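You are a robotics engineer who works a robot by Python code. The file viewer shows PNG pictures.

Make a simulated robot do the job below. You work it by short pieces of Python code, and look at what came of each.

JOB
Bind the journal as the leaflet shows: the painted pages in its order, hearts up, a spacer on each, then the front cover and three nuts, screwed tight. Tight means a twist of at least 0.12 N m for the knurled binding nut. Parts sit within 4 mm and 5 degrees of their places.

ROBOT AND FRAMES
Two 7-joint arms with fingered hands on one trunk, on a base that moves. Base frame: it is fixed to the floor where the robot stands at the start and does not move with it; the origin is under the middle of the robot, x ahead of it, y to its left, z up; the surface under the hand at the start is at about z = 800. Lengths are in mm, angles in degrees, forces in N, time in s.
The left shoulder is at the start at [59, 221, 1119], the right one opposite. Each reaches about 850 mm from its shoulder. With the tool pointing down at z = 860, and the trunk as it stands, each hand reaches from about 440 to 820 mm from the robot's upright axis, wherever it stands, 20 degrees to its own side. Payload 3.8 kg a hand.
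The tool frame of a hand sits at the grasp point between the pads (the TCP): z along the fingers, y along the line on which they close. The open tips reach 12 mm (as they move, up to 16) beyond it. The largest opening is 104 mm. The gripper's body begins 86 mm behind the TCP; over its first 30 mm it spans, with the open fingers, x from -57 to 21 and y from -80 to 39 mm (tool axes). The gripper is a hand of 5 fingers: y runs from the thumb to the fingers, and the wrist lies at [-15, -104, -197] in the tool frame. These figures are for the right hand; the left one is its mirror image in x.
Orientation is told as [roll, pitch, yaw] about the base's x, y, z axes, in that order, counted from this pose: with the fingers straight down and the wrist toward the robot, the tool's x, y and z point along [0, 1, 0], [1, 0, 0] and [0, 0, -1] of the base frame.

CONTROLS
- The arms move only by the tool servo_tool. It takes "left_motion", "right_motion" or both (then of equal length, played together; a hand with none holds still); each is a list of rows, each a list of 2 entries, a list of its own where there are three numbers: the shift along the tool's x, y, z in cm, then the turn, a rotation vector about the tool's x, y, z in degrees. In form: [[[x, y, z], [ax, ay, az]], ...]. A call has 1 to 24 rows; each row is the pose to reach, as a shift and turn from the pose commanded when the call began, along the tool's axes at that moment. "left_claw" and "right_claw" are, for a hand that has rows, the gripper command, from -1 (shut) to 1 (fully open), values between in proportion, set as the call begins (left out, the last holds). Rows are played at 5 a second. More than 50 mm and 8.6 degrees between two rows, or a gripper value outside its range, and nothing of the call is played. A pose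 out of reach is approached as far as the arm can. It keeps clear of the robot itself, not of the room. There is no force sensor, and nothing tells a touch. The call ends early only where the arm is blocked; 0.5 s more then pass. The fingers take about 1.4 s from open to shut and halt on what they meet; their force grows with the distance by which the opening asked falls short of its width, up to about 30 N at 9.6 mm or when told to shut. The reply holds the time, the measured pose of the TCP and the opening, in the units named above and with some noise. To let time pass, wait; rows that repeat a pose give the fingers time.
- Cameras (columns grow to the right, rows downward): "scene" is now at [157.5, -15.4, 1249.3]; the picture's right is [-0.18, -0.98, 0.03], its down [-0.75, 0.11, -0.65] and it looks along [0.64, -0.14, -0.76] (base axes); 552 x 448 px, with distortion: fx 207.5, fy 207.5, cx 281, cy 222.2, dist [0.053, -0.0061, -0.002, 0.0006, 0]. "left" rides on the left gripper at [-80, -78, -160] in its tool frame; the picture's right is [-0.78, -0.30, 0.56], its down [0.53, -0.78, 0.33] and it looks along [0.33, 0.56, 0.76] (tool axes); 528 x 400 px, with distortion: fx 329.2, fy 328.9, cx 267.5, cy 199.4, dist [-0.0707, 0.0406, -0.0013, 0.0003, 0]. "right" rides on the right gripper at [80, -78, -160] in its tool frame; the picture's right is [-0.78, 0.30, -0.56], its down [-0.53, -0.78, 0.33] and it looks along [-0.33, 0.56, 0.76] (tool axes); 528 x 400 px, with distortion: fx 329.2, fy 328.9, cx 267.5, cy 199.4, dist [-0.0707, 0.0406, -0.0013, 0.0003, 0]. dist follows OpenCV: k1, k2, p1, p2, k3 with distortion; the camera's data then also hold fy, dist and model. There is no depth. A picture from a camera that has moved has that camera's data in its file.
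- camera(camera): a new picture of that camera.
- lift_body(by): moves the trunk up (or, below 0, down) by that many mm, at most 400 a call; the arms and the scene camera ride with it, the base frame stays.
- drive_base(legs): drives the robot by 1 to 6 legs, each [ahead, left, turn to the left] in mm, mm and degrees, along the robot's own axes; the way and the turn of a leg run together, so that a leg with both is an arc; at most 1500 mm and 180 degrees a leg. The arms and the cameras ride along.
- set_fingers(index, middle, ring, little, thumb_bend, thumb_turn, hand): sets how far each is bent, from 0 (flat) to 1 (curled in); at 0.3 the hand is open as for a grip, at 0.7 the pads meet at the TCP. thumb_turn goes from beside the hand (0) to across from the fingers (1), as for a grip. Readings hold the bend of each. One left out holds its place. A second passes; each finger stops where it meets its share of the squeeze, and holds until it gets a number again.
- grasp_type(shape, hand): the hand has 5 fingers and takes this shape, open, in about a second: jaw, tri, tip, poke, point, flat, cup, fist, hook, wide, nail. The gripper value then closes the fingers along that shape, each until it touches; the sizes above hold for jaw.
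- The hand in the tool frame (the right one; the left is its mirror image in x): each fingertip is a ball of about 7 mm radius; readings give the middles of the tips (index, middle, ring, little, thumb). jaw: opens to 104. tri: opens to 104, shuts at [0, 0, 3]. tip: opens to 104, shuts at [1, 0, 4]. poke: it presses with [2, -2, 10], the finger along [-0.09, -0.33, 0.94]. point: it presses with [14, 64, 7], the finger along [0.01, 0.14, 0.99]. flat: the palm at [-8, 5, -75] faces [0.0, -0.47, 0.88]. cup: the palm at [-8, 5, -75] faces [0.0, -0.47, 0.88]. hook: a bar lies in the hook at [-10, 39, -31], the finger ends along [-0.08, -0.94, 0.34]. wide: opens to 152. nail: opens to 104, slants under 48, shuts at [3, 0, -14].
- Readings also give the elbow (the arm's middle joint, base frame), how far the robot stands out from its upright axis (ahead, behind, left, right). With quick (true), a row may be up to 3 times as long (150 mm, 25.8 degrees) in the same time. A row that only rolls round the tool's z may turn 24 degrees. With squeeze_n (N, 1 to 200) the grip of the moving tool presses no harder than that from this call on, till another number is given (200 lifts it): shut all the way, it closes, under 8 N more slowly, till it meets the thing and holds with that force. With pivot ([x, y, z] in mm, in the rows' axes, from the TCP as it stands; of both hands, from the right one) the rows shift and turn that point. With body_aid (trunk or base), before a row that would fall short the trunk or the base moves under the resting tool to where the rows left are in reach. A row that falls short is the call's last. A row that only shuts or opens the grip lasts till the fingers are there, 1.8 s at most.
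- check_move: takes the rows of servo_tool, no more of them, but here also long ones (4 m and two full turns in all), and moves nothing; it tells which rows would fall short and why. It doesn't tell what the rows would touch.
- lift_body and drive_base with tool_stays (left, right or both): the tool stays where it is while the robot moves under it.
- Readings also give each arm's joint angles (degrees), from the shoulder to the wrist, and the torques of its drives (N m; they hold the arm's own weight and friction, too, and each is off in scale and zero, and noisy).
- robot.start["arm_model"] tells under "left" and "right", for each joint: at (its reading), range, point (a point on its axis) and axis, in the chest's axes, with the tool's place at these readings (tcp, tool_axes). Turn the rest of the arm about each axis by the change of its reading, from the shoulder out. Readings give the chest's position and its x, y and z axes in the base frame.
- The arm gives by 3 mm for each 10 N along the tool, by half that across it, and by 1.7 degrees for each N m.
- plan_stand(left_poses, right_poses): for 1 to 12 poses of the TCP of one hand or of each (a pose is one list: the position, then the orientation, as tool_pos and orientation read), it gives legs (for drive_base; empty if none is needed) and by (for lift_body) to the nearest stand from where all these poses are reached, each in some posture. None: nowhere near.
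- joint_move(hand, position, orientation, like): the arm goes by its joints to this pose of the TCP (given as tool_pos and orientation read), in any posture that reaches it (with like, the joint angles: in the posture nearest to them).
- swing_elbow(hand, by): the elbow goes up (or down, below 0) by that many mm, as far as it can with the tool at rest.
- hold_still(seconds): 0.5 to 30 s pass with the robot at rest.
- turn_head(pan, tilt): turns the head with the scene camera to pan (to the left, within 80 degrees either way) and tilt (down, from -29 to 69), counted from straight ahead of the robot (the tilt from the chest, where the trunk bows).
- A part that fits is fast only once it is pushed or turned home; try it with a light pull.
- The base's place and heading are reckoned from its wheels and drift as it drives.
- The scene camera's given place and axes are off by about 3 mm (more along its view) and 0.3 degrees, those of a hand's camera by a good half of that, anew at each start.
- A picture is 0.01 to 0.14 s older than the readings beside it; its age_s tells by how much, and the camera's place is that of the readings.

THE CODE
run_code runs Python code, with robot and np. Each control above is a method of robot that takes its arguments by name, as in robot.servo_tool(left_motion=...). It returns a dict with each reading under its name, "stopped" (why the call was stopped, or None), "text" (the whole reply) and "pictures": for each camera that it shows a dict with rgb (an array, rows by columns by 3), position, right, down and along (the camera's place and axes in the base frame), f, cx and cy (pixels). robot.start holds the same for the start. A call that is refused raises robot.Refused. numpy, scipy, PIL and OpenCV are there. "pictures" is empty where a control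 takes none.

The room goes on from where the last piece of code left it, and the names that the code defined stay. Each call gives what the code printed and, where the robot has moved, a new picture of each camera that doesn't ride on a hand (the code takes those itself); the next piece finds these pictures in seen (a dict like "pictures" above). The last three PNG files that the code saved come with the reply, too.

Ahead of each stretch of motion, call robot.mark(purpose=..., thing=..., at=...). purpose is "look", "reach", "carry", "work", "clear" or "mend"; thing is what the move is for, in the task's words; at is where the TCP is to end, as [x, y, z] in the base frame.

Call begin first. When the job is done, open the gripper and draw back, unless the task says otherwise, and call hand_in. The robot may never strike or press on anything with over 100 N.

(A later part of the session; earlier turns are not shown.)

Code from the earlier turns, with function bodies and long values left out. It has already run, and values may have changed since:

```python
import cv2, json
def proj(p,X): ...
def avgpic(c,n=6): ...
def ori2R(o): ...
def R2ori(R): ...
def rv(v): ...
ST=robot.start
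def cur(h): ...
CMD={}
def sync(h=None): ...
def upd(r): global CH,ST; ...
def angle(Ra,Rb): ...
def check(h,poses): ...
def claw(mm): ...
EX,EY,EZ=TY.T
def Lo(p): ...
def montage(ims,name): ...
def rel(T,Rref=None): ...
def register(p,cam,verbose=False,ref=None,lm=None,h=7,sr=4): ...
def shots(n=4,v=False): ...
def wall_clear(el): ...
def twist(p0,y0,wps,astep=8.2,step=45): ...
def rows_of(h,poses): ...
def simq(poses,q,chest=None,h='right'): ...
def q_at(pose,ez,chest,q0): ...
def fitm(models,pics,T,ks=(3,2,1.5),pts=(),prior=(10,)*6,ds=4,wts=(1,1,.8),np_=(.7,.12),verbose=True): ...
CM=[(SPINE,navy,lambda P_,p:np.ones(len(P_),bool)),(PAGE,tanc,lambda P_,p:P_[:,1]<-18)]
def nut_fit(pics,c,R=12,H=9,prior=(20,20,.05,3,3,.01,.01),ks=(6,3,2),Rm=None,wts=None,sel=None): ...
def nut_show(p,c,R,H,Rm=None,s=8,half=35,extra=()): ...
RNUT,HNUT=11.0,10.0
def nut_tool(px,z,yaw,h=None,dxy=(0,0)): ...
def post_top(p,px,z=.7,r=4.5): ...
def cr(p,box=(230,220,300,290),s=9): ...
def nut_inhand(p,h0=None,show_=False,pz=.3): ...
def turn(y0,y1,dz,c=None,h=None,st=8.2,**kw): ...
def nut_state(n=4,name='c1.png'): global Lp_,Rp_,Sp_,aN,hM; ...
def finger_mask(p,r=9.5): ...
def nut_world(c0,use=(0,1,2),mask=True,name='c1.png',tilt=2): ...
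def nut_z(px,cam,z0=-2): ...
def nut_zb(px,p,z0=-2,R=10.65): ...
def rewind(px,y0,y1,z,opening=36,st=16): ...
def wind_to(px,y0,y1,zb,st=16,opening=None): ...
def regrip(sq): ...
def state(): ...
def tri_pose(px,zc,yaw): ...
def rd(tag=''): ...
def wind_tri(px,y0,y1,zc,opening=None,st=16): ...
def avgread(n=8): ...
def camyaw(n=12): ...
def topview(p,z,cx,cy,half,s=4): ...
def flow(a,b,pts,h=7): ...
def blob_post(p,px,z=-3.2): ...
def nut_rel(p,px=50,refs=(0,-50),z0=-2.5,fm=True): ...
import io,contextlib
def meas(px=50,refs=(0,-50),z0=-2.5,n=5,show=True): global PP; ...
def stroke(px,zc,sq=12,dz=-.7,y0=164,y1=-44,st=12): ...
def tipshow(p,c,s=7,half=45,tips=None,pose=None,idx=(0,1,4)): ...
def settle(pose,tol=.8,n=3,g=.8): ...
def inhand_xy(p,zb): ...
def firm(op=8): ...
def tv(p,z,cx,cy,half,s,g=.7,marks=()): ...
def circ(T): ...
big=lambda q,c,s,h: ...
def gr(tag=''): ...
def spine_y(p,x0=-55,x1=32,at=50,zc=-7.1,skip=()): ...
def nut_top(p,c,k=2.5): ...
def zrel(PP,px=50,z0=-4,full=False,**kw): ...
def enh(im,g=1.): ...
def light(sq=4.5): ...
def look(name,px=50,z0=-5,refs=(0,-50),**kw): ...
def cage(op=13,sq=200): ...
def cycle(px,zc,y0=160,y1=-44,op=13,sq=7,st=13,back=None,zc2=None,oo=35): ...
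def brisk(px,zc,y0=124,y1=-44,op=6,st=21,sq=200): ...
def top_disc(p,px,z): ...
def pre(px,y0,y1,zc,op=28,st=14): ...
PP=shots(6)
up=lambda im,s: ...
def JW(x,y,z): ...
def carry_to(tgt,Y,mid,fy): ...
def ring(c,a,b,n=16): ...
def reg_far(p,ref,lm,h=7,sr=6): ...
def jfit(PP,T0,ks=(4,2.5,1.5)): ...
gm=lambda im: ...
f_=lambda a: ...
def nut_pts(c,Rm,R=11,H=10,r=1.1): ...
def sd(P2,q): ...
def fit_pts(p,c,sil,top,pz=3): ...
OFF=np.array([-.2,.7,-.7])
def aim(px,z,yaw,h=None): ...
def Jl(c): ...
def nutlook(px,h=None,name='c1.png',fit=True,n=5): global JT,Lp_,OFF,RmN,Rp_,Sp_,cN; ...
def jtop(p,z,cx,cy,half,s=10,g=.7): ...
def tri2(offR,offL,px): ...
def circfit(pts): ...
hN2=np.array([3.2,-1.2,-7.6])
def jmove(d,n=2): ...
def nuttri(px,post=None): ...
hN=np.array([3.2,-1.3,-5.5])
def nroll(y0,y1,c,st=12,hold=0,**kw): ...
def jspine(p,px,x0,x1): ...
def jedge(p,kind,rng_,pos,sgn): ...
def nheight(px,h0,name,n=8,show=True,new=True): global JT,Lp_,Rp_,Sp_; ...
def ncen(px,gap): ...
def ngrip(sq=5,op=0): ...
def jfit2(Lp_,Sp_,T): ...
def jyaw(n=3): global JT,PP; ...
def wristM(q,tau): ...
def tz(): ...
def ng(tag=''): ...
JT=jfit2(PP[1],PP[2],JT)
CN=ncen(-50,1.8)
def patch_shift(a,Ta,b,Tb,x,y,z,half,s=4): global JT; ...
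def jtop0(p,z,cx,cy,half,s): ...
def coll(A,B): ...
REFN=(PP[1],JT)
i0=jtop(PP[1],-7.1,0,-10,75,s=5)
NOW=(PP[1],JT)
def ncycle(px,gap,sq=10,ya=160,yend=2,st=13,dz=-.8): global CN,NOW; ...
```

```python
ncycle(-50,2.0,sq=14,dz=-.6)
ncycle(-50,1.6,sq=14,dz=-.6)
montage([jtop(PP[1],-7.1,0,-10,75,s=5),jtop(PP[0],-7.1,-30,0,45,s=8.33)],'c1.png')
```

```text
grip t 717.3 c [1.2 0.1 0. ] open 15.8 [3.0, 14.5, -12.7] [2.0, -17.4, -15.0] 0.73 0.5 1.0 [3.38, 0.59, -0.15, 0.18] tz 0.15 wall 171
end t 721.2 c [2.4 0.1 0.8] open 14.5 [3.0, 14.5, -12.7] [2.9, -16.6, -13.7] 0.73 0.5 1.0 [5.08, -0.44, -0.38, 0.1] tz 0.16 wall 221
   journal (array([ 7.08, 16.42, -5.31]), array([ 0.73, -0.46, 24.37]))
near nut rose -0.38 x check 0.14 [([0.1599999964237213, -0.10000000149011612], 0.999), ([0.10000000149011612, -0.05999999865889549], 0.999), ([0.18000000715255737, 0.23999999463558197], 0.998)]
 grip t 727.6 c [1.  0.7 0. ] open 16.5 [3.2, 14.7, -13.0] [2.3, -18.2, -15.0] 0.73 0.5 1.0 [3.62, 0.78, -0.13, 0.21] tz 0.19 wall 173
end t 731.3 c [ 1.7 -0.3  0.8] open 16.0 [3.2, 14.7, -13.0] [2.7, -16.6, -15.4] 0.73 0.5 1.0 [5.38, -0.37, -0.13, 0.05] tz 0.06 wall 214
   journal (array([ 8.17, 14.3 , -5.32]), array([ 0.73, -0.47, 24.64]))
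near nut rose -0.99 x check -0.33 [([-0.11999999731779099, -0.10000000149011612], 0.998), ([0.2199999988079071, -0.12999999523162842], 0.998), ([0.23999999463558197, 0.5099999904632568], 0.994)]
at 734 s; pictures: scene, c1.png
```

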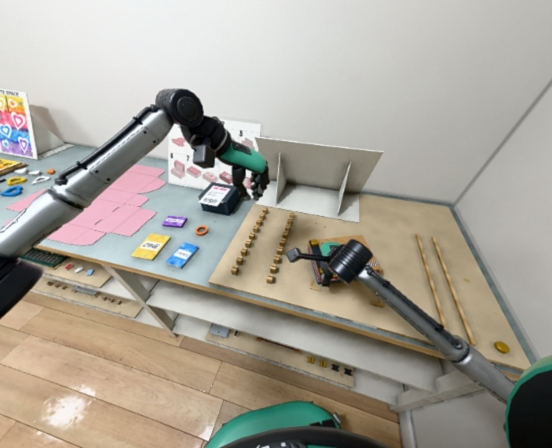

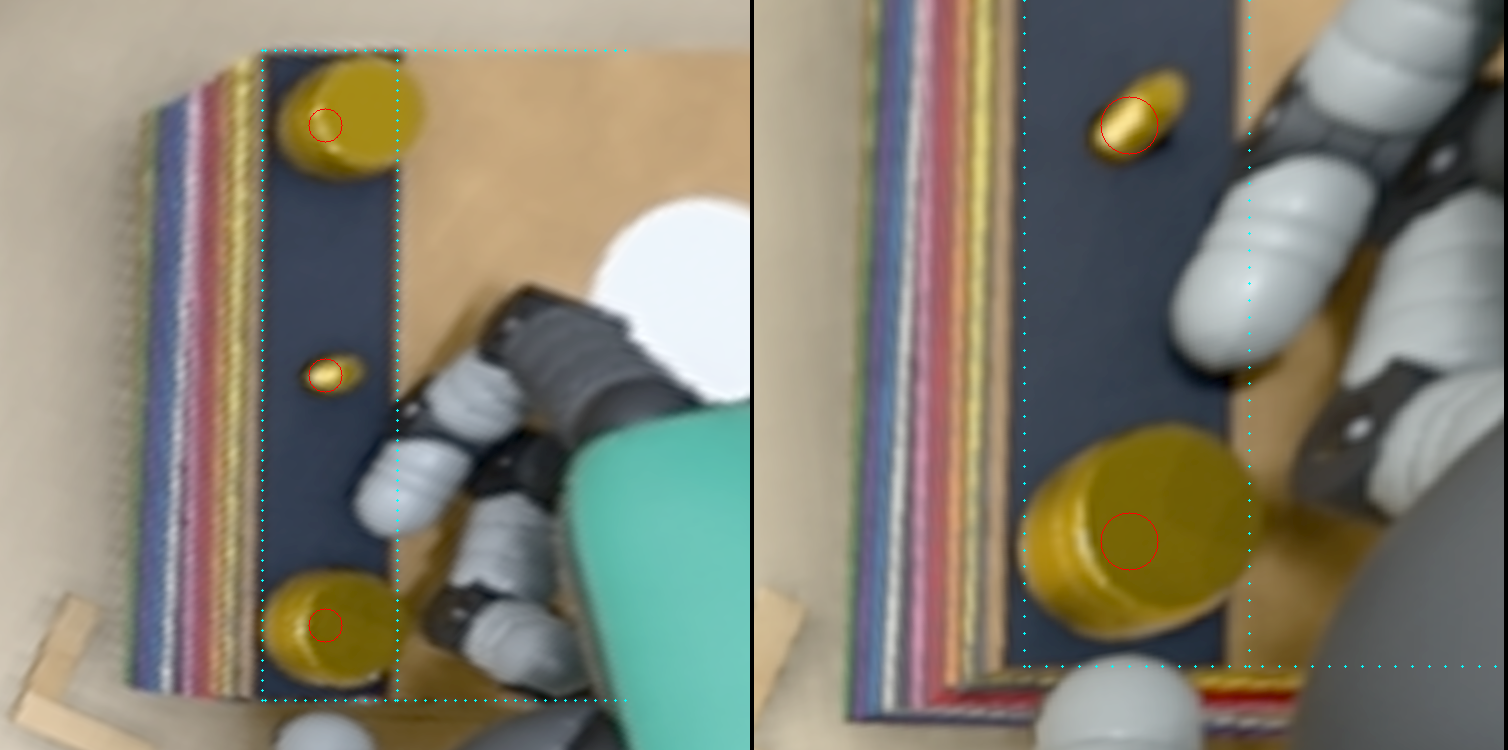

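```python
Rp_,Lp_,Sp_=PP
Tn=fitm(CM,[Rp_,Lp_,Sp_],JT,ks=(4,3,2,1.5),np_=(2.,.25),prior=(5,5,3,1.5,1.5,3));print(rel(Tn),rel(JT))
print('hand true - read',(np.array(Rp_['position'])-Rp_['_raw']['position']).round(2))
keep=JT;JT=Tn
montage([jtop(Lp_,-7.1,0,-40,110,s=3.4),jtop(Rp_,-7.1,-30,0,45,s=8.33),jtop(Sp_,-7.1,0,-70,110,s=3.4)],'c1.png');JT=keep
```

```text
n 65 mad 0.11;  n 110 mad 0.07;  n 84 mad 0.18; cam [ 1.   0.5 -1.   0.2 -0.1 -0.1]
(array([ 8.17, 14.19, -6.29]), array([ 0.19, -1.68, 24.34])) (array([ 8.17, 14.3 , -5.32]), array([ 0.73, -0.47, 24.64]))
hand true - read [-0.6  -0.74  1.18]
at 734 s; pictures: none, as the robot has not moved
```

```python
JT0=(Tn[0].copy(),Tn[1].copy());JT=jfit2(Lp_,Sp_,Tn);print(rel(JT));OFFN=np.array([.3,-.3,0])
REFN0=REFN;REFN=(PP[1],JT);print(ncen(-50,3.2)-CN)
ncycle(-50,3.0,sq=14,dz=-.6)
ncycle(-50,2.5,sq=14,dz=-.6)
montage([jtop(PP[1],-7.1,0,-10,75,s=5),jtop(PP[0],-7.1,-30,0,45,s=8.33)],'c2.png')
```

```text
(array([ 8.1 , 14.1 , -6.29]), array([ 0.19, -1.69, 24.42]))
[ 1.04 -1.53 -0.32]
 grip t 738.4 c [ 1.1 -0.3  0.4] open 15.5 [3.0, 14.9, -12.8] [1.1, -16.9, -15.6] 0.73 0.5 1.0 [2.97, 0.55, -0.1, 0.07] tz 0.04 wall 172
end t 742.1 c [-0.8 -3.6  0.3] open 0.0 [4.4, 2.7, -14.8] [-1.1, -5.7, -17.1] 0.77 1.0 1.0 [5.09, 0.43, 1.06, 0.38] tz 0.26 wall 212
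   journal (array([ 8.01, 20.64, -6.24]), array([ 0.21, -1.68, 23.48]))
near nut rose 0.42 x check 0.51 [([0.49000000953674316, 0.20999999344348907], 0.998), ([0.25999999046325684, 0.05999999865889549], 0.998), ([0.5400000214576721, -0.36000001430511475], 0.993)]
 grip t 748.4 c [ 1.9 -0.1 -1.3] open 17.2 [3.1, 15.9, -13.8] [2.5, -17.1, -14.8] 0.73 0.5 1.0 [3.38, 0.85, -0.29, 0.25] tz 0.2 wall 179
OFF 9.2 0.4 time: 752.0
left_tool_pos: [472.8, 145.8, 1060.1]
left_orientation: [7.2, 1.0, -59.9]
left_opening: 4.8
left_shape: jaw
left_bend: [0.68, 0.68, 0.68, 0.68, 0.68, 1.0]
left_fingertips: [[-5.9, 9.1, 4.0], [10.9, 9.9, 4.3], [27.7, 9.9, -1.3], [42.8, 12.4, -11.7], [-0.2, -10.1, 2.5]]
left_joint angles: [73.2, 21.7, -55.2, 85.7, 77.3, -78.4, -28.2]
left_joint torques: [15.96, -0.84, 7.07, 3.05, 0.31, 0.72, -0.05]
left_elbow: [141.8, 373.7, 1139.1]
right_tool_pos: [432.8, -57.1, 862.4]
right_orientation: [0.4, 0.1, -43.9]
right_opening: 0.0
right_shape: nail
right_bend: [0.77, 1.0, 1.0, 1.0, 1.0, 1.0]
right_fingertips: [[5.1, 2.8, -15.2], [-9.0, -2.4, -58.1], [-26.5, -5.6, -65.2], [-37.3, -4.9, -70.7], [-2.4, -4.1, -17.6]]
right_joint angles: [14.0, 14.9, -28.7, 114.5, -21.3, -115.4, 81.9]
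right_joint torques: [2.22, -3.68, -2.56, 2.64, 3.19, -0.31, -0.13]
right_elbow: [165.1, -245.9, 946.1]
right joints allow a turn about the tool's z of: [20.0, -290.0]
trunk travel left (down, up): [-296.0, 160.0]
robot x, y, heading: [-28.5, -18.9, 20.1]
stands out: [588.0, 335.0, 384.0, 347.0]
chest position: [-40.9, -22.4, 1225.5]
chest axes: [[0.9359, 0.3455, -0.0682], [-0.3463, 0.9381, 0.0005], [0.0642, 0.0231, 0.9977]]
head pan, tilt: [-10.4, 39.4]
end t 752.0 c [ 5.6 -2.7  6.1] open 0.0 [5.1, 2.8, -15.2] [-2.4, -4.1, -17.6] 0.77 1.0 1.0 [2.64, 3.19, -0.31, -0.13] tz 0.09 wall 222
   journal (array([-3.69, 18.52, -6.65]), array([ 0.13, -1.69, 25.96]))
near nut rose 1.30 x check 0.79 [([1.0199999809265137, -0.05000000074505806], 0.997), ([0.7400000095367432, -0.5899999737739563], 0.996), ([1.2400000095367432, -1.9900000095367432], 0.968)]
at 755 s; pictures: scene, c2.png
```

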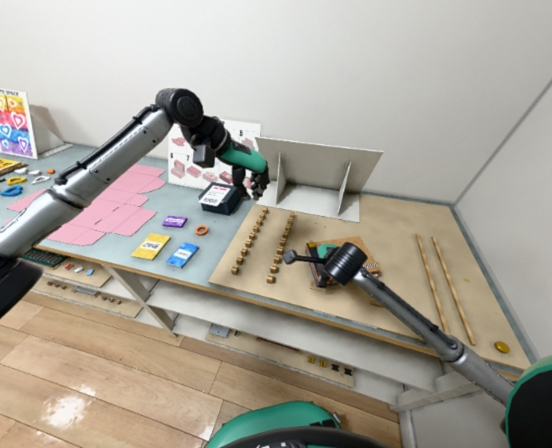

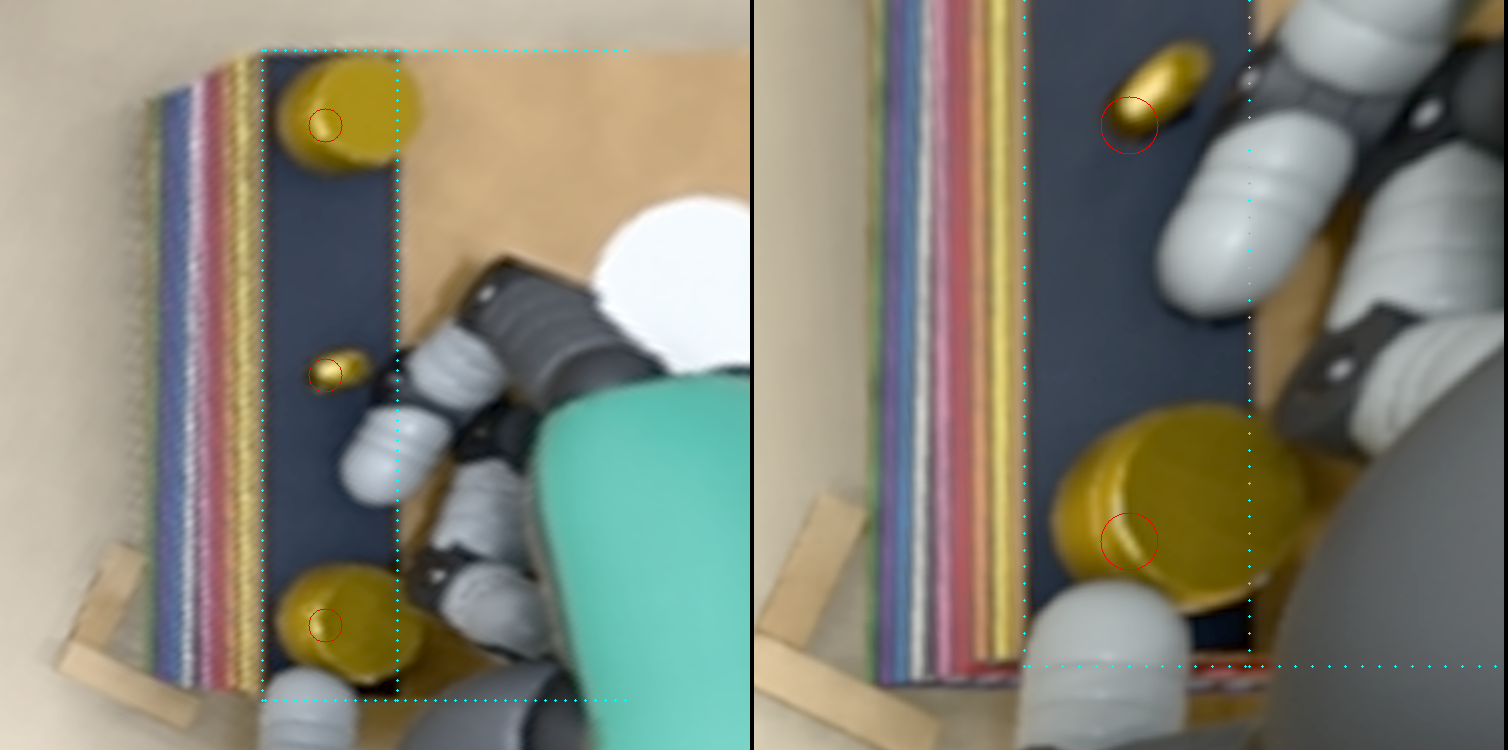

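```python
robot.mark(purpose="mend",thing="the knurled binding nut on the near post",at=list(JW(-50,0,-7)))
def jfull(n=8,show=False):
    global PP,JT,JT0,OFF,Rp_,Lp_,Sp_
    PP=shots(n);Rp_,Lp_,Sp_=PP
    with contextlib.redirect_stdout(io.StringIO()) as f: T=fitm(CM,[Rp_,Lp_,Sp_],JT,ks=(5,3,2,1.5),np_=(2.,.25),prior=(6,6,1.5,.8,.8,3))
    OFF=np.array(Rp_['position'])-Rp_['_raw']['position'];JT=T;JT0=(T[0].copy(),T[1].copy());print('   journal',rel(T),'off',OFF.round(1),f.getvalue().strip()[:52])
jfull();P,R_=cur('right')
def nut_at(px,gap):
    for p in (Rp_,Lp_): p['_mask']=finger_mask(p,9)
    with contextlib.redirect_stdout(io.StringIO()): c=nut_fit([Rp_,Lp_],JW(px,0,gap-7.1),RNUT,HNUT,prior=(4,4,1.5,.2,.05,.01,.01),ks=(6,3,1.5),Rm=JT[1].copy())[0]
    print('   nut',Jl(c).round(2),'in tool',((c-cur('right')[0]-OFF)@cur('right')[1]).round(1));return c
c=nut_at(-50,2.5)
montage([gm(tipshow(Rp_,c,s=6,half=50,idx=(0,4))),gm(tipshow(Lp_,c,s=8,half=37,idx=(0,4))),up(Lp_['rgb'][0:180,330:510],3.3)],'c1.png')
```

```text
journal (array([-3.2 , 18.27, -7.53]), array([-0.06, -1.66, 25.85])) off [-1.2 -1.  -0.6] n 62 mad 0.14;  n 106 mad 0.1;  n 88 mad 0.2; cam [ 
   nut [-49.17  -0.89  -5.26] in tool [-1.3 -6.9 -9.8]
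at 755 s; pictures: c1.png
```

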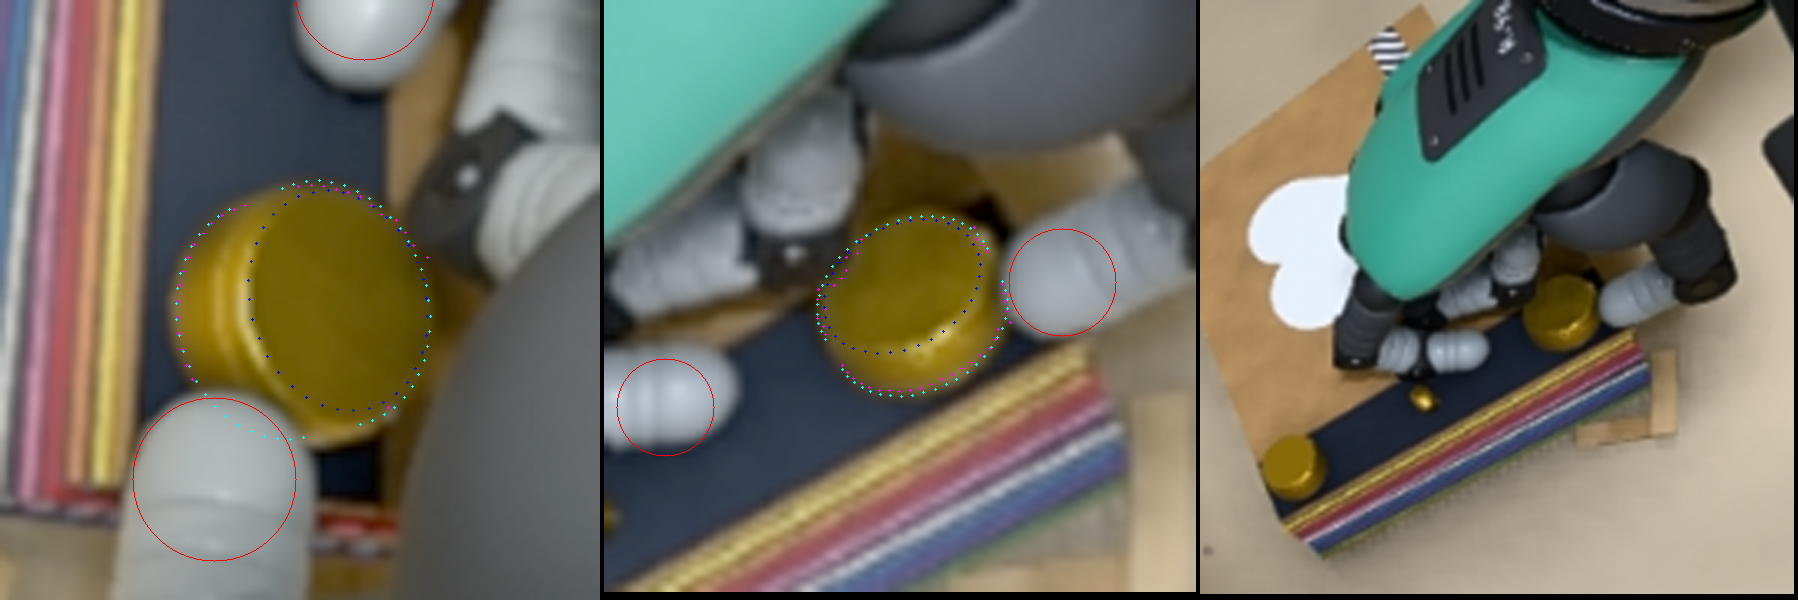

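```python
ng('now');state();print(Lo(CN),Lo(CMD['right'][0]),Lo(c),Lo(JW(-50,0,-7.1)),OFF,Lo(Rp_['position']),Lo(Rp_['_raw']['position']))
P,R_=cur('right');print((c-P)@R_, [Jl(P+OFF+R_@np.array(ST['right_fingertips'][i])).round(1) for i in (0,4)])
```

```text
now t 754.3 c [-2.6  1.4 -5.5] open 39.5 [2.6, 25.0, -13.8] [1.6, -26.7, -14.8] 0.67 0.42 1.0 [5.03, 0.35, 0.19, 0.06] tz 0.02 wall 122
t 754.3 tool [-39.3  -0.8 -14.7] cmd-meas [ 2.7 -1.2  5.9] ori [-0.1, -0.2, 1.9] open 39.5 tips [2.6, 25.0, -13.8] [1.6, -26.7, -14.8] tau [4.07, 3.99, 3.51, 5.03, 0.35, 0.19, 0.06] wall 123
[-38.27   0.97  -3.71] [-36.6   -2.06  -8.81] [-47.13  -3.98  -5.55] [-48.22  -3.54  -7.42] [-1.18 -0.97 -0.62] [-128.18   69.3   145.87] [-127.08   70.36  146.49]
[-2.22 -8.16 -9.18] [array([-17.6,  -7.7,  -2.1]), array([-66.8,   8.3,   0.2])]
at 755 s; pictures: none, as the robot has not moved
```

```python
CMD['right']=(CMD['right'][0]-np.array([5.6,-2.7,6.7]),CMD['right'][1])
def play(h,poses,claw=None,**kw):
    r=None
    nc=int(np.ceil(len(poses)/24));sz=int(np.ceil(len(poses)/nc))
    for i in range(0,len(poses),sz):
        ps=poses[i:i+sz];a={h+'_motion':rows_of(h,ps)};a.update(kw)
        if claw is not None and i==0: a[h+'_claw']=claw
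        r=upd(robot.servo_tool(**a));CMD[h]=ps[-1]
        e=np.linalg.norm(np.array(r[h+'_tool_pos'])-ps[-1][0]);ea=angle(ori2R(r[h+'_orientation']),ps[-1][1])
        if r.get('stopped'):
            print(r['text']);sync(h);raise RuntimeError('stopped')
        if e>8 or ea>3:
            print('OFF',round(e,1),round(ea,1),r['text'].split('\n')[0]);raise RuntimeError('off its aim')
    return True
OFFN=np.array([-.8,-.7,0]);CN=JW(-49.5,-.6,-7.1+2.5)-OFFN
p0,R_=CMD['right'];play('right',[(p0+EZ*4,R_),((p0+CN-R_@hN)/2+EZ*3,R_),(CN-R_@hN,R_)]);ng('open')
jfull();c=nut_at(-50,2.2);JTk=JT;JT=jfit2(Lp_,Sp_,JT);NOW=(PP[1],JT);coll(REFN,NOW);coll(REFN0,NOW)
montage([gm(tipshow(Rp_,c,s=6,half=50,idx=(0,4))),gm(tipshow(Lp_,c,s=8,half=37,idx=(0,4))),jtop(Lp_,-7.1,0,-10,75,s=4)],'c1.png')
```

```text
open t 755.5 c [-1.2 -0.  -0.7] open 35.6 [2.8, 25.1, -13.3] [1.4, -26.1, -15.4] 0.67 0.46 1.0 [6.04, -0.67, 0.39, 0.19] tz 0.16 wall 117
   journal (array([-2.14, 18.29, -7.41]), array([ 0.14, -1.78, 25.7 ])) off [-0.6  0.7 -0.7] n 69 mad 0.08;  n 111 mad 0.07;  n 91 mad 0.15; cam 
   nut [-49.3    0.27  -3.65] in tool [ 2.6  0.5 -7.8]
near nut rose 0.28 x check 0.23 [([0.550000011920929, 0.23999999463558197], 0.998), ([0.25999999046325684, -0.5199999809265137], 0.997), ([0.20999999344348907, -1.4700000286102295], 0.987)]
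near nut rose -0.40 x check -0.32 [([0.6899999976158142, 0.3400000035762787], 0.999), ([0.800000011920929, -1.190000057220459], 0.997), ([0.6100000143051147, -2.450000047683716], 0.993)]
at 756 s; pictures: scene, c1.png
```

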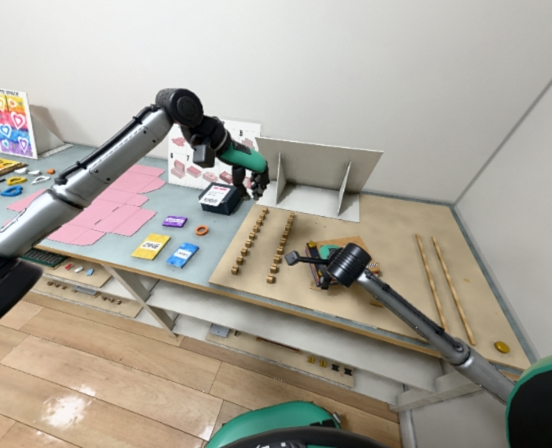

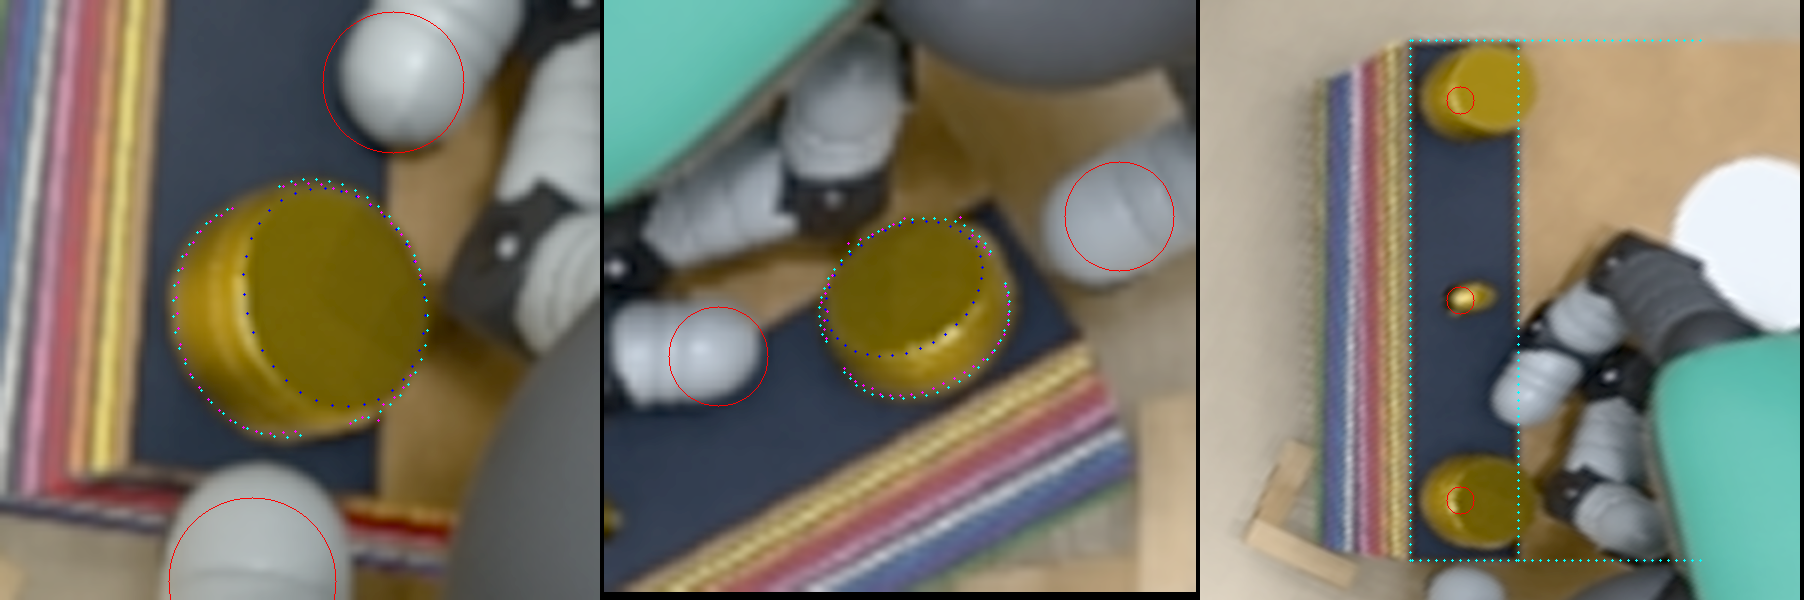

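```python
robot.mark(purpose="work",thing="the knurled binding nut on the near post",at=list(JW(-50,0,-7)))
P,R_=cur('right');CN=CMD['right'][0]+CMD['right'][1]@hN+R_@np.array([-.3,.9,0])-EZ*.3
nroll(2,40,CN,st=13);ng('open');ngrip(200,6);Q1=shots(3);ims=[gm(up(Q1[0]['rgb'][205:315,210:320],3.6))]
y=40
for d in (6,6,8,10,14):
    nroll(y,y-d,CN,st=8);y-=d;ng('%d'%y)
    if d in (8,14): jyaw();ims.append(gm(up(PP[0]['rgb'][205:315,210:320],3.6)))
    if abs(ST['right_fingertips'][4][0]-ST['right_fingertips'][0][0])>6: break
montage(ims,'c1.png')
```

```text
open t 756.6 c [ 0.8  0.7 -0.3] open 35.8 [1.4, 25.8, -13.7] [1.1, -25.8, -15.2] 0.67 0.46 1.0 [4.9, -0.05, 0.56, 0.13] tz 0.08 wall 59
 grip t 757.9 c [-0.2 -0.1  0.3] open 14.0 [2.9, 13.8, -13.0] [2.4, -18.5, -13.8] 0.73 0.5 1.0 [4.59, -0.25, 0.65, 0.13] tz 0.1 wall 59
34 t 758.6 c [-0.2  0.4  0.6] open 13.5 [3.0, 14.6, -11.5] [0.8, -16.6, -13.2] 0.73 0.5 1.0 [3.42, -0.79, -0.04, 0.16] tz 0.3 wall 65
28 t 759.2 c [0.3 0.1 0.7] open 13.4 [4.6, 14.2, -12.2] [0.8, -16.6, -13.2] 0.73 0.5 1.0 [4.81, -0.59, 0.24, 0.34] tz 0.42 wall 71
20 t 759.8 c [0.1 0.1 0.9] open 13.4 [4.6, 14.2, -12.2] [-1.5, -17.1, -13.9] 0.73 0.5 1.0 [4.46, -0.32, -0.14, 0.32] tz 0.42 wall 84
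   journal (array([-0.08, 17.23, -7.35]), array([ 0.15, -1.78, 24.34]))
at 760 s; pictures: scene, c1.png
```

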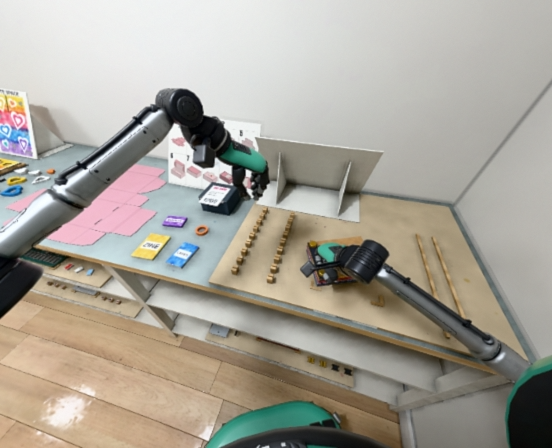

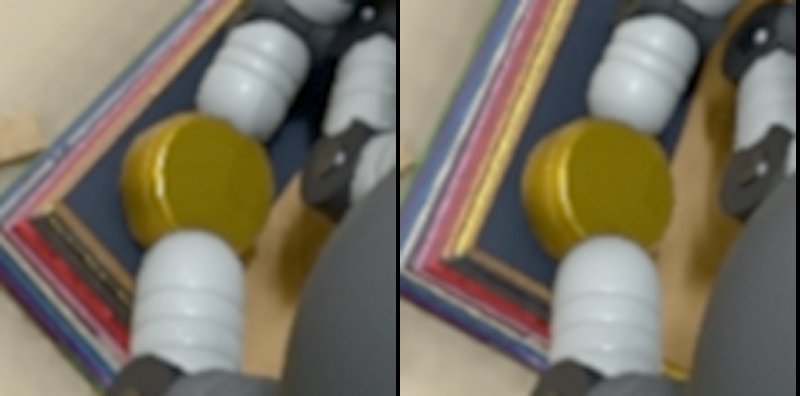

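```python
robot.mark(purpose="reach",thing="the knurled binding nut on the far post",at=list(JW(50,0,-7)))
p0,R0=CMD['right'];CF=JW(50.3,0,-7.1+2.6)-np.array([-.6,0,0]);Y=70;Re=ori2R([0,0,Y]);pe=CF-Re@hN
ps=[(p0,R0)]+twist(p0,20,[(p0+EZ*22,26),(pe+EZ*20,62),(pe+EZ*4,Y)],step=22)
Q,E,t=simq(ps,ST['right_joint angles']);print(len(ps),t,check('right',ps))
play('right',ps,claw=claw(38),squeeze_n=200);CN=CF;ng('over')
jfull();c=nut_at(50,2.2)
montage([gm(tipshow(Rp_,c,s=6,half=50,idx=(0,4))),gm(tipshow(Lp_,c,s=8,half=37,idx=(0,4))),jtop(Lp_,-7.1,0,-10,75,s=4)],'c1.png')
```

```text
8 wall 77 table 157 err 0.0 min|j6| 64 margin [69, 65, 116, 15, 99, 40, 130] maxdq 11 every row is in reach
over t 762.8 c [ 1.2 -0.2  3.8] open 37.5 [1.5, 26.2, -13.9] [0.9, -27.1, -15.3] 0.66 0.44 1.0 [5.1, 0.44, 0.59, 0.23] tz 0.19 wall 133
   journal (array([-0.22, 18.09, -6.06]), array([ 0.31, -1.83, 24.2 ])) off [-0.1  0.6 -1.5] n 57 mad 0.06;  n 116 mad 0.11;  n 100 mad 0.17; cam
   nut [49.09 -1.03 -7.16] in tool [ 5.1 -3.1 -1.9]
at 763 s; pictures: scene, c1.png
```

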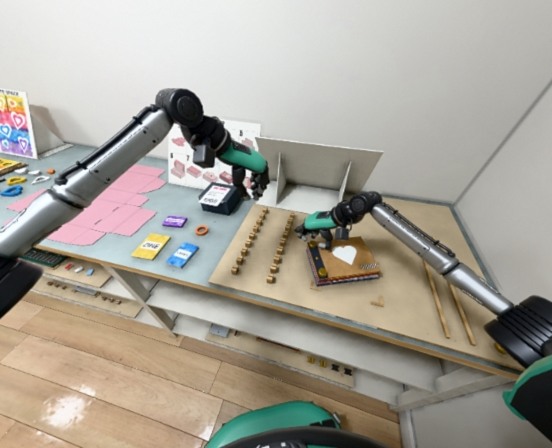

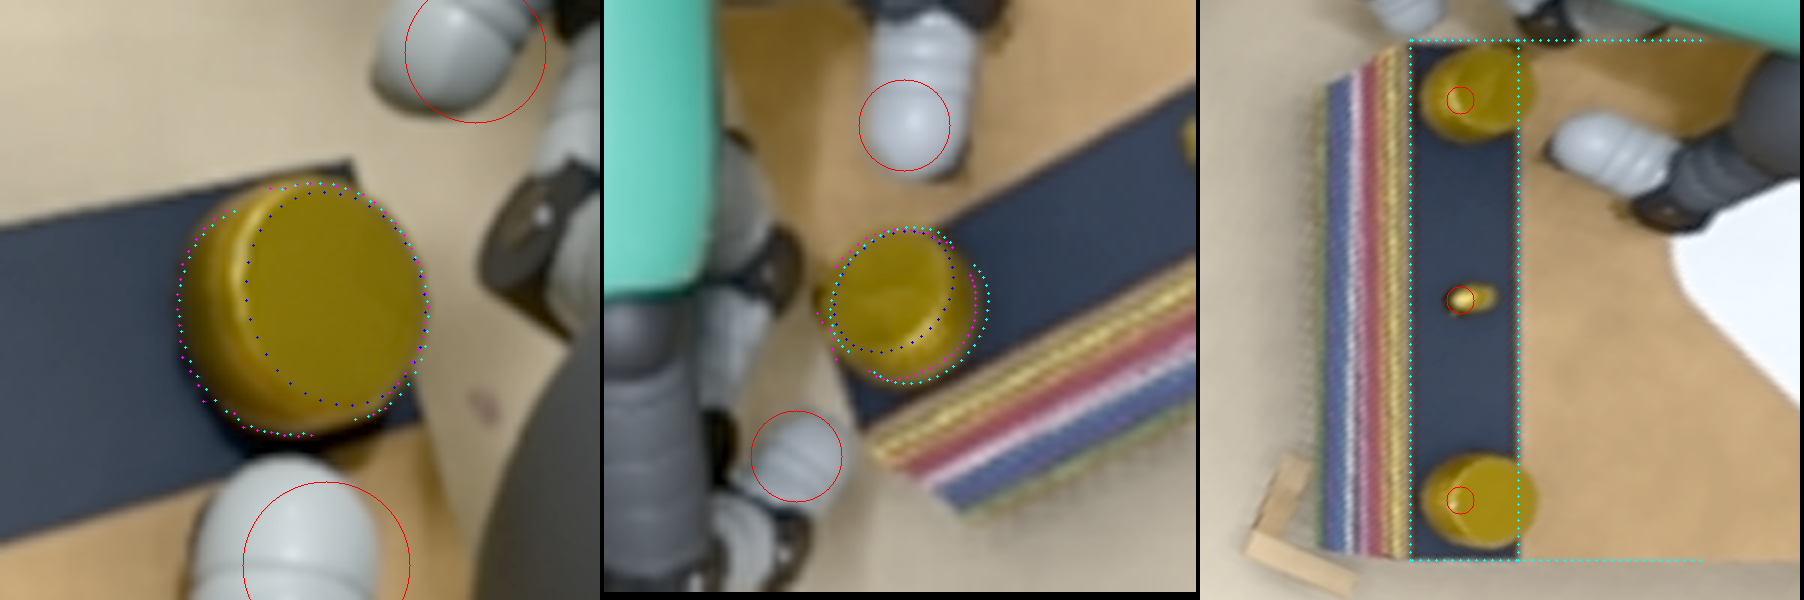

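```python
import inspect
ng('now')
robot.mark(purpose='reach',thing='knurled binding nut on the far post',at=[float(v) for v in CN-ori2R([0,0,70])@hN])
R_=ori2R([0,0,70]);play('right',[(CN-R_@hN,R_)])
ng('down')
ngrip(200,6)
```

```text
now t 762.8 c [ 1.2 -0.2  3.8] open 37.5 [1.5, 26.2, -13.9] [0.9, -27.1, -15.3] 0.66 0.44 1.0 [5.1, 0.44, 0.59, 0.23] tz 0.19 wall 133
down t 764.0 c [ 0.2  1.5 -0.6] open 37.5 [1.5, 26.2, -13.9] [0.9, -27.1, -15.3] 0.66 0.44 1.0 [4.96, 0.44, 0.47, 0.22] tz 0.18 wall 132
 grip t 765.3 c [-0.2 -0.6 -0.1] open 14.2 [3.0, 14.2, -12.1] [1.5, -19.0, -13.8] 0.73 0.5 1.0 [4.38, 0.57, 0.49, 0.24] tz 0.17 wall 132
at 765 s; pictures: scene
```

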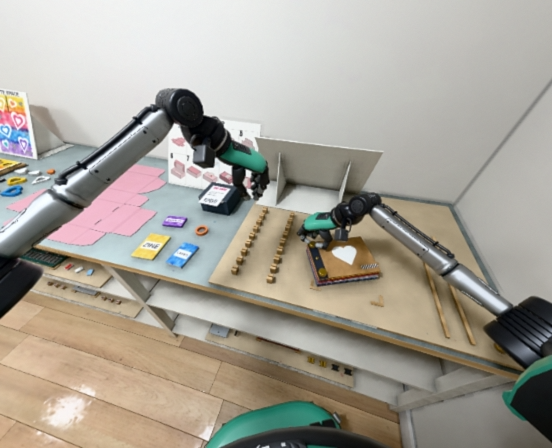

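```python
robot.mark(purpose='work',thing='knurled binding nut on the far post: screw tight',at=[float(v) for v in CN-ori2R([0,0,50])@hN])
y=70
for st in (7,7,8):
    nroll(y,y-st,CN,st=12);y-=st;ng('yaw %d'%y)
    if tz()>=.36: break
p=avgpic('scene',4);montage([gm(up(p['rgb'][190:320,210:400],5))] if False else [np.array(__import__('PIL.Image').Image.fromarray(np.asarray(p['rgb']).astype('uint8')[190:320,210:400]).resize((950,650),3))],'c1.png')
```

```text
yaw 63 t 766.0 c [-0.1 -0.3  0.4] open 13.2 [4.9, 13.9, -12.0] [0.6, -18.5, -14.1] 0.73 0.5 1.0 [4.4, 0.23, 0.58, 0.34] tz 0.35 wall 128
yaw 56 t 766.7 c [-0.6  0.6  1.8] open 13.2 [4.9, 13.9, -12.0] [-1.3, -18.1, -14.3] 0.73 0.5 1.0 [3.96, -0.26, 0.94, 0.4] tz 0.49 wall 126
at 767 s; pictures: scene, c1.png
```

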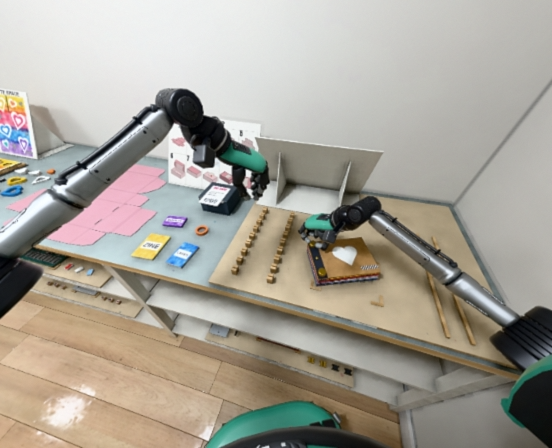

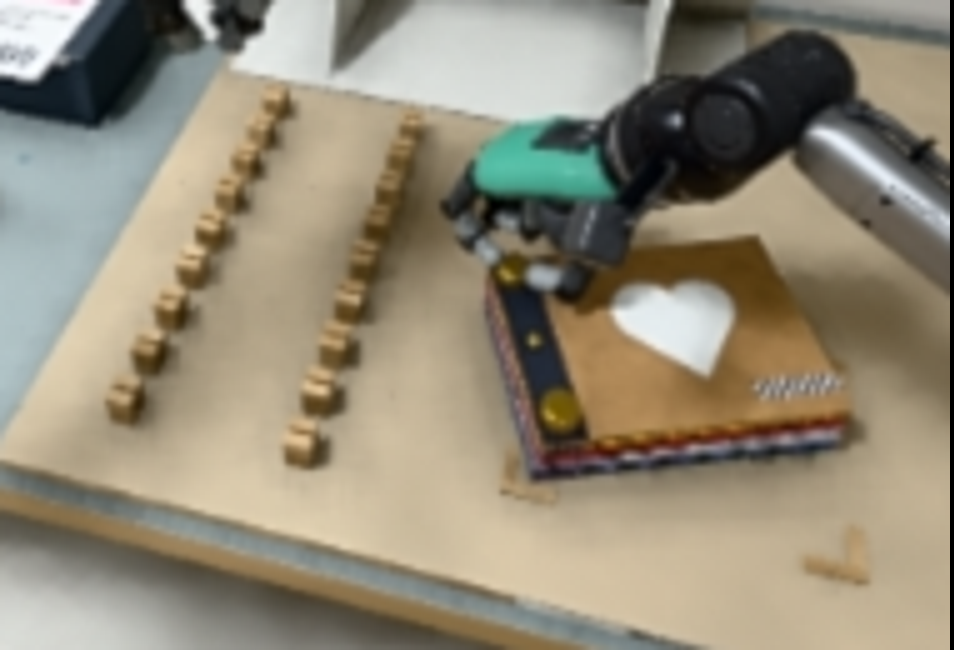

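```python
robot.mark(purpose='clear',thing='knurled binding nut on the far post',at=[float(v) for v in CMD['right'][0]+EZ*12])
p0,R_=CMD['right'];play('right',[(p0,R_),(p0,R_),(p0+EZ*5,R_),(p0+EZ*12,R_)],claw=claw(36),squeeze_n=200);ng('open')
jfull()
print(ST['right_elbow'],ST['right_joint angles'],hN2)
```

```text
open t 768.7 c [-0.1 -0.8 13. ] open 36.5 [2.6, 26.1, -14.1] [0.6, -26.5, -15.1] 0.67 0.46 1.0 [4.9, 0.39, 0.49, 0.11] tz 0.03 wall 124
   journal (array([-0.03, 18.13, -6.05]), array([ 0.25, -1.77, 22.75])) off [ 0.6  0.8 -2.8] n 50 mad 0.05;  n 108 mad 0.12;  n 97 mad 0.14; cam 
[242.5, -350.4, 1027.0] [27.6, 42.3, -28.9, 101.3, 52.4, -63.9, -6.8] [ 3.2 -1.2 -7.6]
at 769 s; pictures: scene
```

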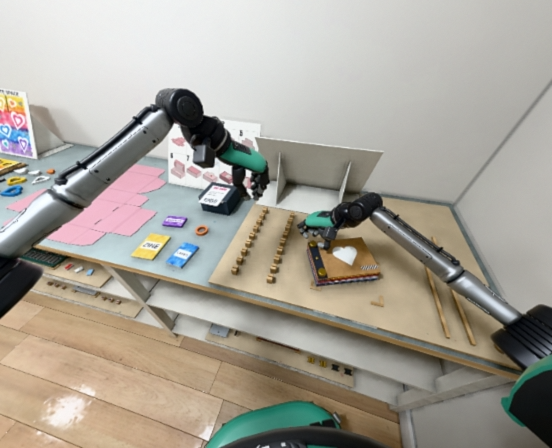

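```python
n1=np.array([336,-470,811.6])
Sp=register(avgpic('scene',6),'scene')
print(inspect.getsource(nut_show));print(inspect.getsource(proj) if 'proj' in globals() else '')
montage([gm(nut_show(Sp,n1,11,10,s=10,half=40))],'c1.png')
p0,R0=CMD['right'];y0=R2ori(R0)[2]
for yw in (-30,-40,-50,-60,-70,-80):
    Rn=ori2R([0,0,yw]);pg=n1-Rn@np.array([2,-.5,0])
    ps=twist(p0,y0,[(p0+[-5,-15,25],y0-6),(np.r_[pg[:2]+[10,40],880],yw+5),(np.r_[pg[:2],848],yw)])+[(np.r_[pg[:2],z],Rn) for z in (830,815,805.5)]
    Q,E,t=simq(ps,ST['right_joint angles']);print(yw,len(ps),t,E[-1].round(),Q[-1].round(),check('right',ps)[:150])
```

```text
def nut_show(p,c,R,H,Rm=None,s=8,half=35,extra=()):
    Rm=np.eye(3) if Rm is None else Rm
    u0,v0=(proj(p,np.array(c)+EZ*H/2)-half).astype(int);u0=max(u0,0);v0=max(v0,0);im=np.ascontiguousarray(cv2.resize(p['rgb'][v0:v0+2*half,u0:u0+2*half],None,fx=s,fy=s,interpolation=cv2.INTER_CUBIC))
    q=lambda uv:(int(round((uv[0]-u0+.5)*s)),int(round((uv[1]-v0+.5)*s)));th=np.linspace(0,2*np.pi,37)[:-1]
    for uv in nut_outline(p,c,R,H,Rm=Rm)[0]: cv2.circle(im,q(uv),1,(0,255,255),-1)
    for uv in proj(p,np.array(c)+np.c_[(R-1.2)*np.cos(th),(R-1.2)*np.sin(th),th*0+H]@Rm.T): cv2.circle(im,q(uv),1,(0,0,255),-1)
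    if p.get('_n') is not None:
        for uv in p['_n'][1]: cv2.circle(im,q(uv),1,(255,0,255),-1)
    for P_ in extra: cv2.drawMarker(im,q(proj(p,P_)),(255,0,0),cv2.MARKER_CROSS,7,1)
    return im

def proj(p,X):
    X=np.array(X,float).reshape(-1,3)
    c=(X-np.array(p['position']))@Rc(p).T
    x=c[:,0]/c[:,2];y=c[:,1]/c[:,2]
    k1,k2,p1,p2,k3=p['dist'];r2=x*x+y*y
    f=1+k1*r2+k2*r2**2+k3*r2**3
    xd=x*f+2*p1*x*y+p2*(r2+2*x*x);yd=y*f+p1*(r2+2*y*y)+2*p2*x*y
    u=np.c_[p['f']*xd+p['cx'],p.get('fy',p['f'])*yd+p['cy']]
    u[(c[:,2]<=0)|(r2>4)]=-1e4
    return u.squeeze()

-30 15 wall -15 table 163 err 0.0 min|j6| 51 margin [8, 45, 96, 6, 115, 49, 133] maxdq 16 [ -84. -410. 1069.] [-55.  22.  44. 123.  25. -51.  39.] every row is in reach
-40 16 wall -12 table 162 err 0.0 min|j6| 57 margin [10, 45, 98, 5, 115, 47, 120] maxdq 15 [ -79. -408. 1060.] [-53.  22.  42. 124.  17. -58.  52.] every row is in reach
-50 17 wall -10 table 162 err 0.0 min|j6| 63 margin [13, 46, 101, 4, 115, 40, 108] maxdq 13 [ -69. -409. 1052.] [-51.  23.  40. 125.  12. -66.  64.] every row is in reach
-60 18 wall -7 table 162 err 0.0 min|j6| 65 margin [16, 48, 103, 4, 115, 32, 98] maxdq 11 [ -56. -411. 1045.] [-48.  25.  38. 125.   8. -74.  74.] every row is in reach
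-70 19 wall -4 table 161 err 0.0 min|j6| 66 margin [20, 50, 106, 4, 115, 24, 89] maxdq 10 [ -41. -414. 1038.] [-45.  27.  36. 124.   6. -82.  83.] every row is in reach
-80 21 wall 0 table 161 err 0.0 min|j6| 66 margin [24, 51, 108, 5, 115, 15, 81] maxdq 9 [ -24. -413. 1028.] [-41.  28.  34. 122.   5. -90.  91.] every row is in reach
at 769 s; pictures: scene, c1.png
```

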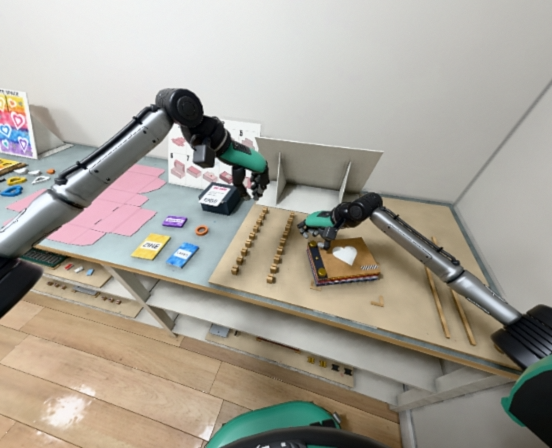

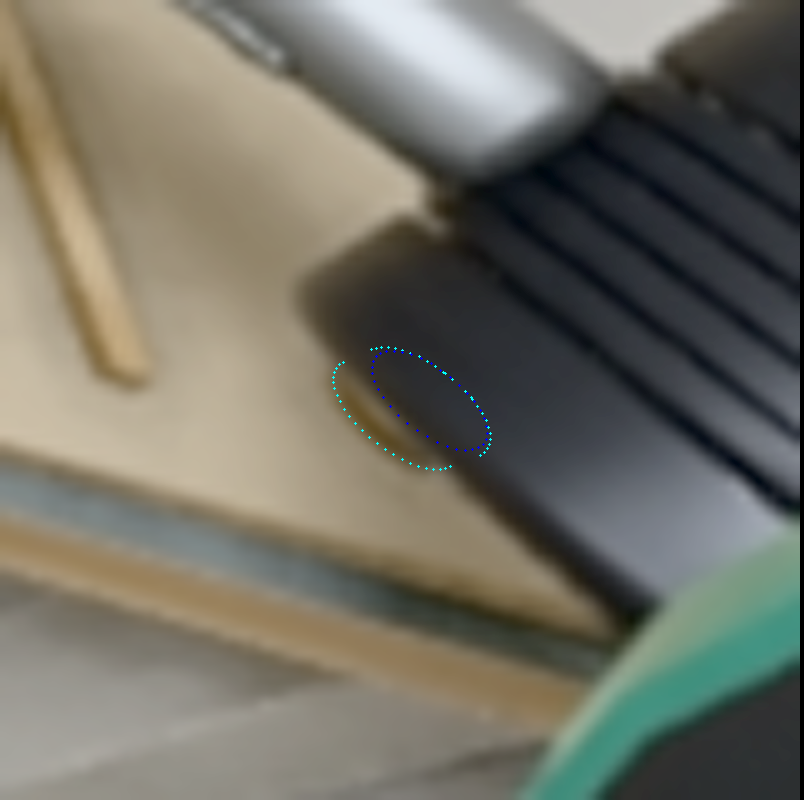

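```python
q0=np.array(ST['right_joint angles'])
def trial(yw,dz=0,early=0.,v=False):
    Rn=ori2R([0,0,yw]);pg=n1-Rn@np.array([2,-.5,0])
    q=q0 if dz==0 else q_at((p0,R0),ST['right_elbow'][2]+dz,None,q0)[0]
    pe=np.r_[pg[:2],848];pm=p0+(pe-p0)*.4;pm[2]=900
    ps=twist(p0,y0,[(p0+[-5,-10,22],y0-8),(pm,y0+(yw-y0)*(.4+early)),(np.r_[pg[:2]+[8,30],875],yw),(pe,yw)])+[(np.r_[pg[:2],z],Rn) for z in (830,815,805.5)]
    Q,E,t=simq(ps,q);print(yw,dz,early,len(ps),t,E[-1].round(),Q[-1].round())
    if v: print([int(wall_clear(e)) for e in E]);print(E.round())
    return ps
for yw in (-50,-70):
    for dz in (0,-40,-80,-120):
        for early in (0,.4): trial(yw,dz,early)
ps=trial(-60,-80,.3,True)
```

```text
-50 0 0 17 wall -11 table 158 err 0.0 min|j6| 63 margin [14, 45, 101, 4, 116, 38, 109] maxdq 16 [ -70. -405. 1049.] [-50.  22.  40. 125.  11. -66.  63.]
-50 0 0.4 21 wall 6 table 156 err 0.0 min|j6| 64 margin [10, 49, 101, 5, 117, 16, 95] maxdq 11 [ -66. -424. 1068.] [-54.  26.  40. 125.  12. -65.  68.]
-50 -40 0 17 wall 59 table 129 err 0.0 min|j6| 68 margin [29, 31, 99, 4, 124, 34, 127] maxdq 9 [ -66. -333.  992.] [-37.   8.  45. 125.   7. -69.  44.]
-50 -40 0.4 21 wall 88 table 128 err 0.0 min|j6| 68 margin [25, 34, 99, 5, 124, 15, 118] maxdq 8 [ -69. -349. 1002.] [-40.  11.  43. 125.   8. -68.  48.]
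-50 -80 0 17 wall 244 table 134 err 0.0 min|j6| 70 margin [56, 10, 86, 4, 145, 24, 142] maxdq 7 [   7. -197.  937.] [-10. -13.  60. 125.  -1. -70.  11.]
-50 -80 0.4 21 wall 236 table 133 err 0.0 min|j6| 70 margin [53, 10, 88, 5, 136, 25, 142] maxdq 7 [  -4. -210.  939.] [-13. -11.  58. 125.  -0. -70.  15.]
-50 -120 0 17 wall 244 table 134 err 0.0 min|j6| 70 margin [56, 10, 86, 4, 145, 24, 142] maxdq 7 [   7. -197.  937.] [-10. -13.  60. 125.  -1. -70.  11.]
-50 -120 0.4 21 wall 236 table 133 err 0.0 min|j6| 70 margin [53, 10, 88, 5, 136, 25, 142] maxdq 7 [  -4. -210.  939.] [-13. -11.  58. 125.  -0. -70.  15.]
-70 0 0 20 wall -5 table 157 err 0.0 min|j6| 66 margin [20, 49, 106, 4, 116, 22, 90] maxdq 11 [ -42. -411. 1035.] [-44.  26.  36. 124.   6. -82.  82.]
-70 0 0.4 23 wall 27 table 156 err 0.0 min|j6| 66 margin [20, 49, 106, 7, 117, 3, 86] maxdq 10 [ -41. -414. 1037.] [-45.  26.  36. 124.   6. -82.  83.]
-70 -40 0 20 wall 71 table 129 err 0.0 min|j6| 74 margin [35, 32, 103, 4, 124, 20, 109] maxdq 7 [ -39. -325.  974.] [-31.   9.  41. 124.  -5. -82.  63.]
-70 -40 0.4 23 wall 105 table 128 err 0.0 min|j6| 74 margin [33, 34, 104, 7, 124, 6, 106] maxdq 8 [ -42. -339.  982.] [-33.  11.  40. 124.  -3. -82.  66.]
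-70 -80 0 20 wall 256 table 134 err 0.0 min|j6| 75 margin [58, 9, 90, 4, 142, 25, 140] maxdq 6 [  29. -182.  934.] [ -5. -14.  57. 124. -20. -76.  32.]
-70 -80 0.4 23 wall 260 table 133 err 0.0 min|j6| 76 margin [59, 8, 91, 7, 123, 21, 138] maxdq 7 [  22. -192.  934.] [ -7. -13.  55. 124. -19. -76.  34.]
-70 -120 0 20 wall 256 table 134 err 0.0 min|j6| 75 margin [58, 9, 90, 4, 142, 25, 140] maxdq 6 [  29. -182.  934.] [ -5. -14.  57. 124. -20. -76.  32.]
-70 -120 0.4 23 wall 260 table 133 err 0.0 min|j6| 76 margin [59, 8, 91, 7, 123, 21, 138] maxdq 7 [  22. -192.  934.] [ -7. -13.  55. 124. -19. -76.  34.]
-60 -80 0.3 20 wall 250 table 133 err 0.0 min|j6| 72 margin [56, 10, 90, 5, 139, 26, 142] maxdq 7 [   8. -199.  937.] [-10. -12.  57. 125. -10. -73.  25.]
[280, 279, 278, 278, 280, 284, 288, 292, 297, 299, 294, 287, 281, 275, 268, 260, 250, 254, 256, 258]
[[ 165. -189.  945.]
 [ 149. -188.  940.]
 [ 132. -188.  936.]
 [ 117. -186.  933.]
 [ 102. -183.  932.]
 [  89. -179.  932.]
 [  78. -174.  932.]
 [  70. -169.  933.]
 [  63. -164.  934.]
 [  57. -162.  934.]
 [  46. -166.  934.]
 [  34. -172.  935.]
 [  26. -177.  935.]
 [  22. -183.  935.]
 [  22. -189.  934.]
 [  22. -198.  934.]
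 [  18. -207.  934.]
 [  13. -203.  935.]
 [  10. -200.  936.]
 [   8. -199.  937.]]
at 769 s; pictures: none, as the robot has not moved
```

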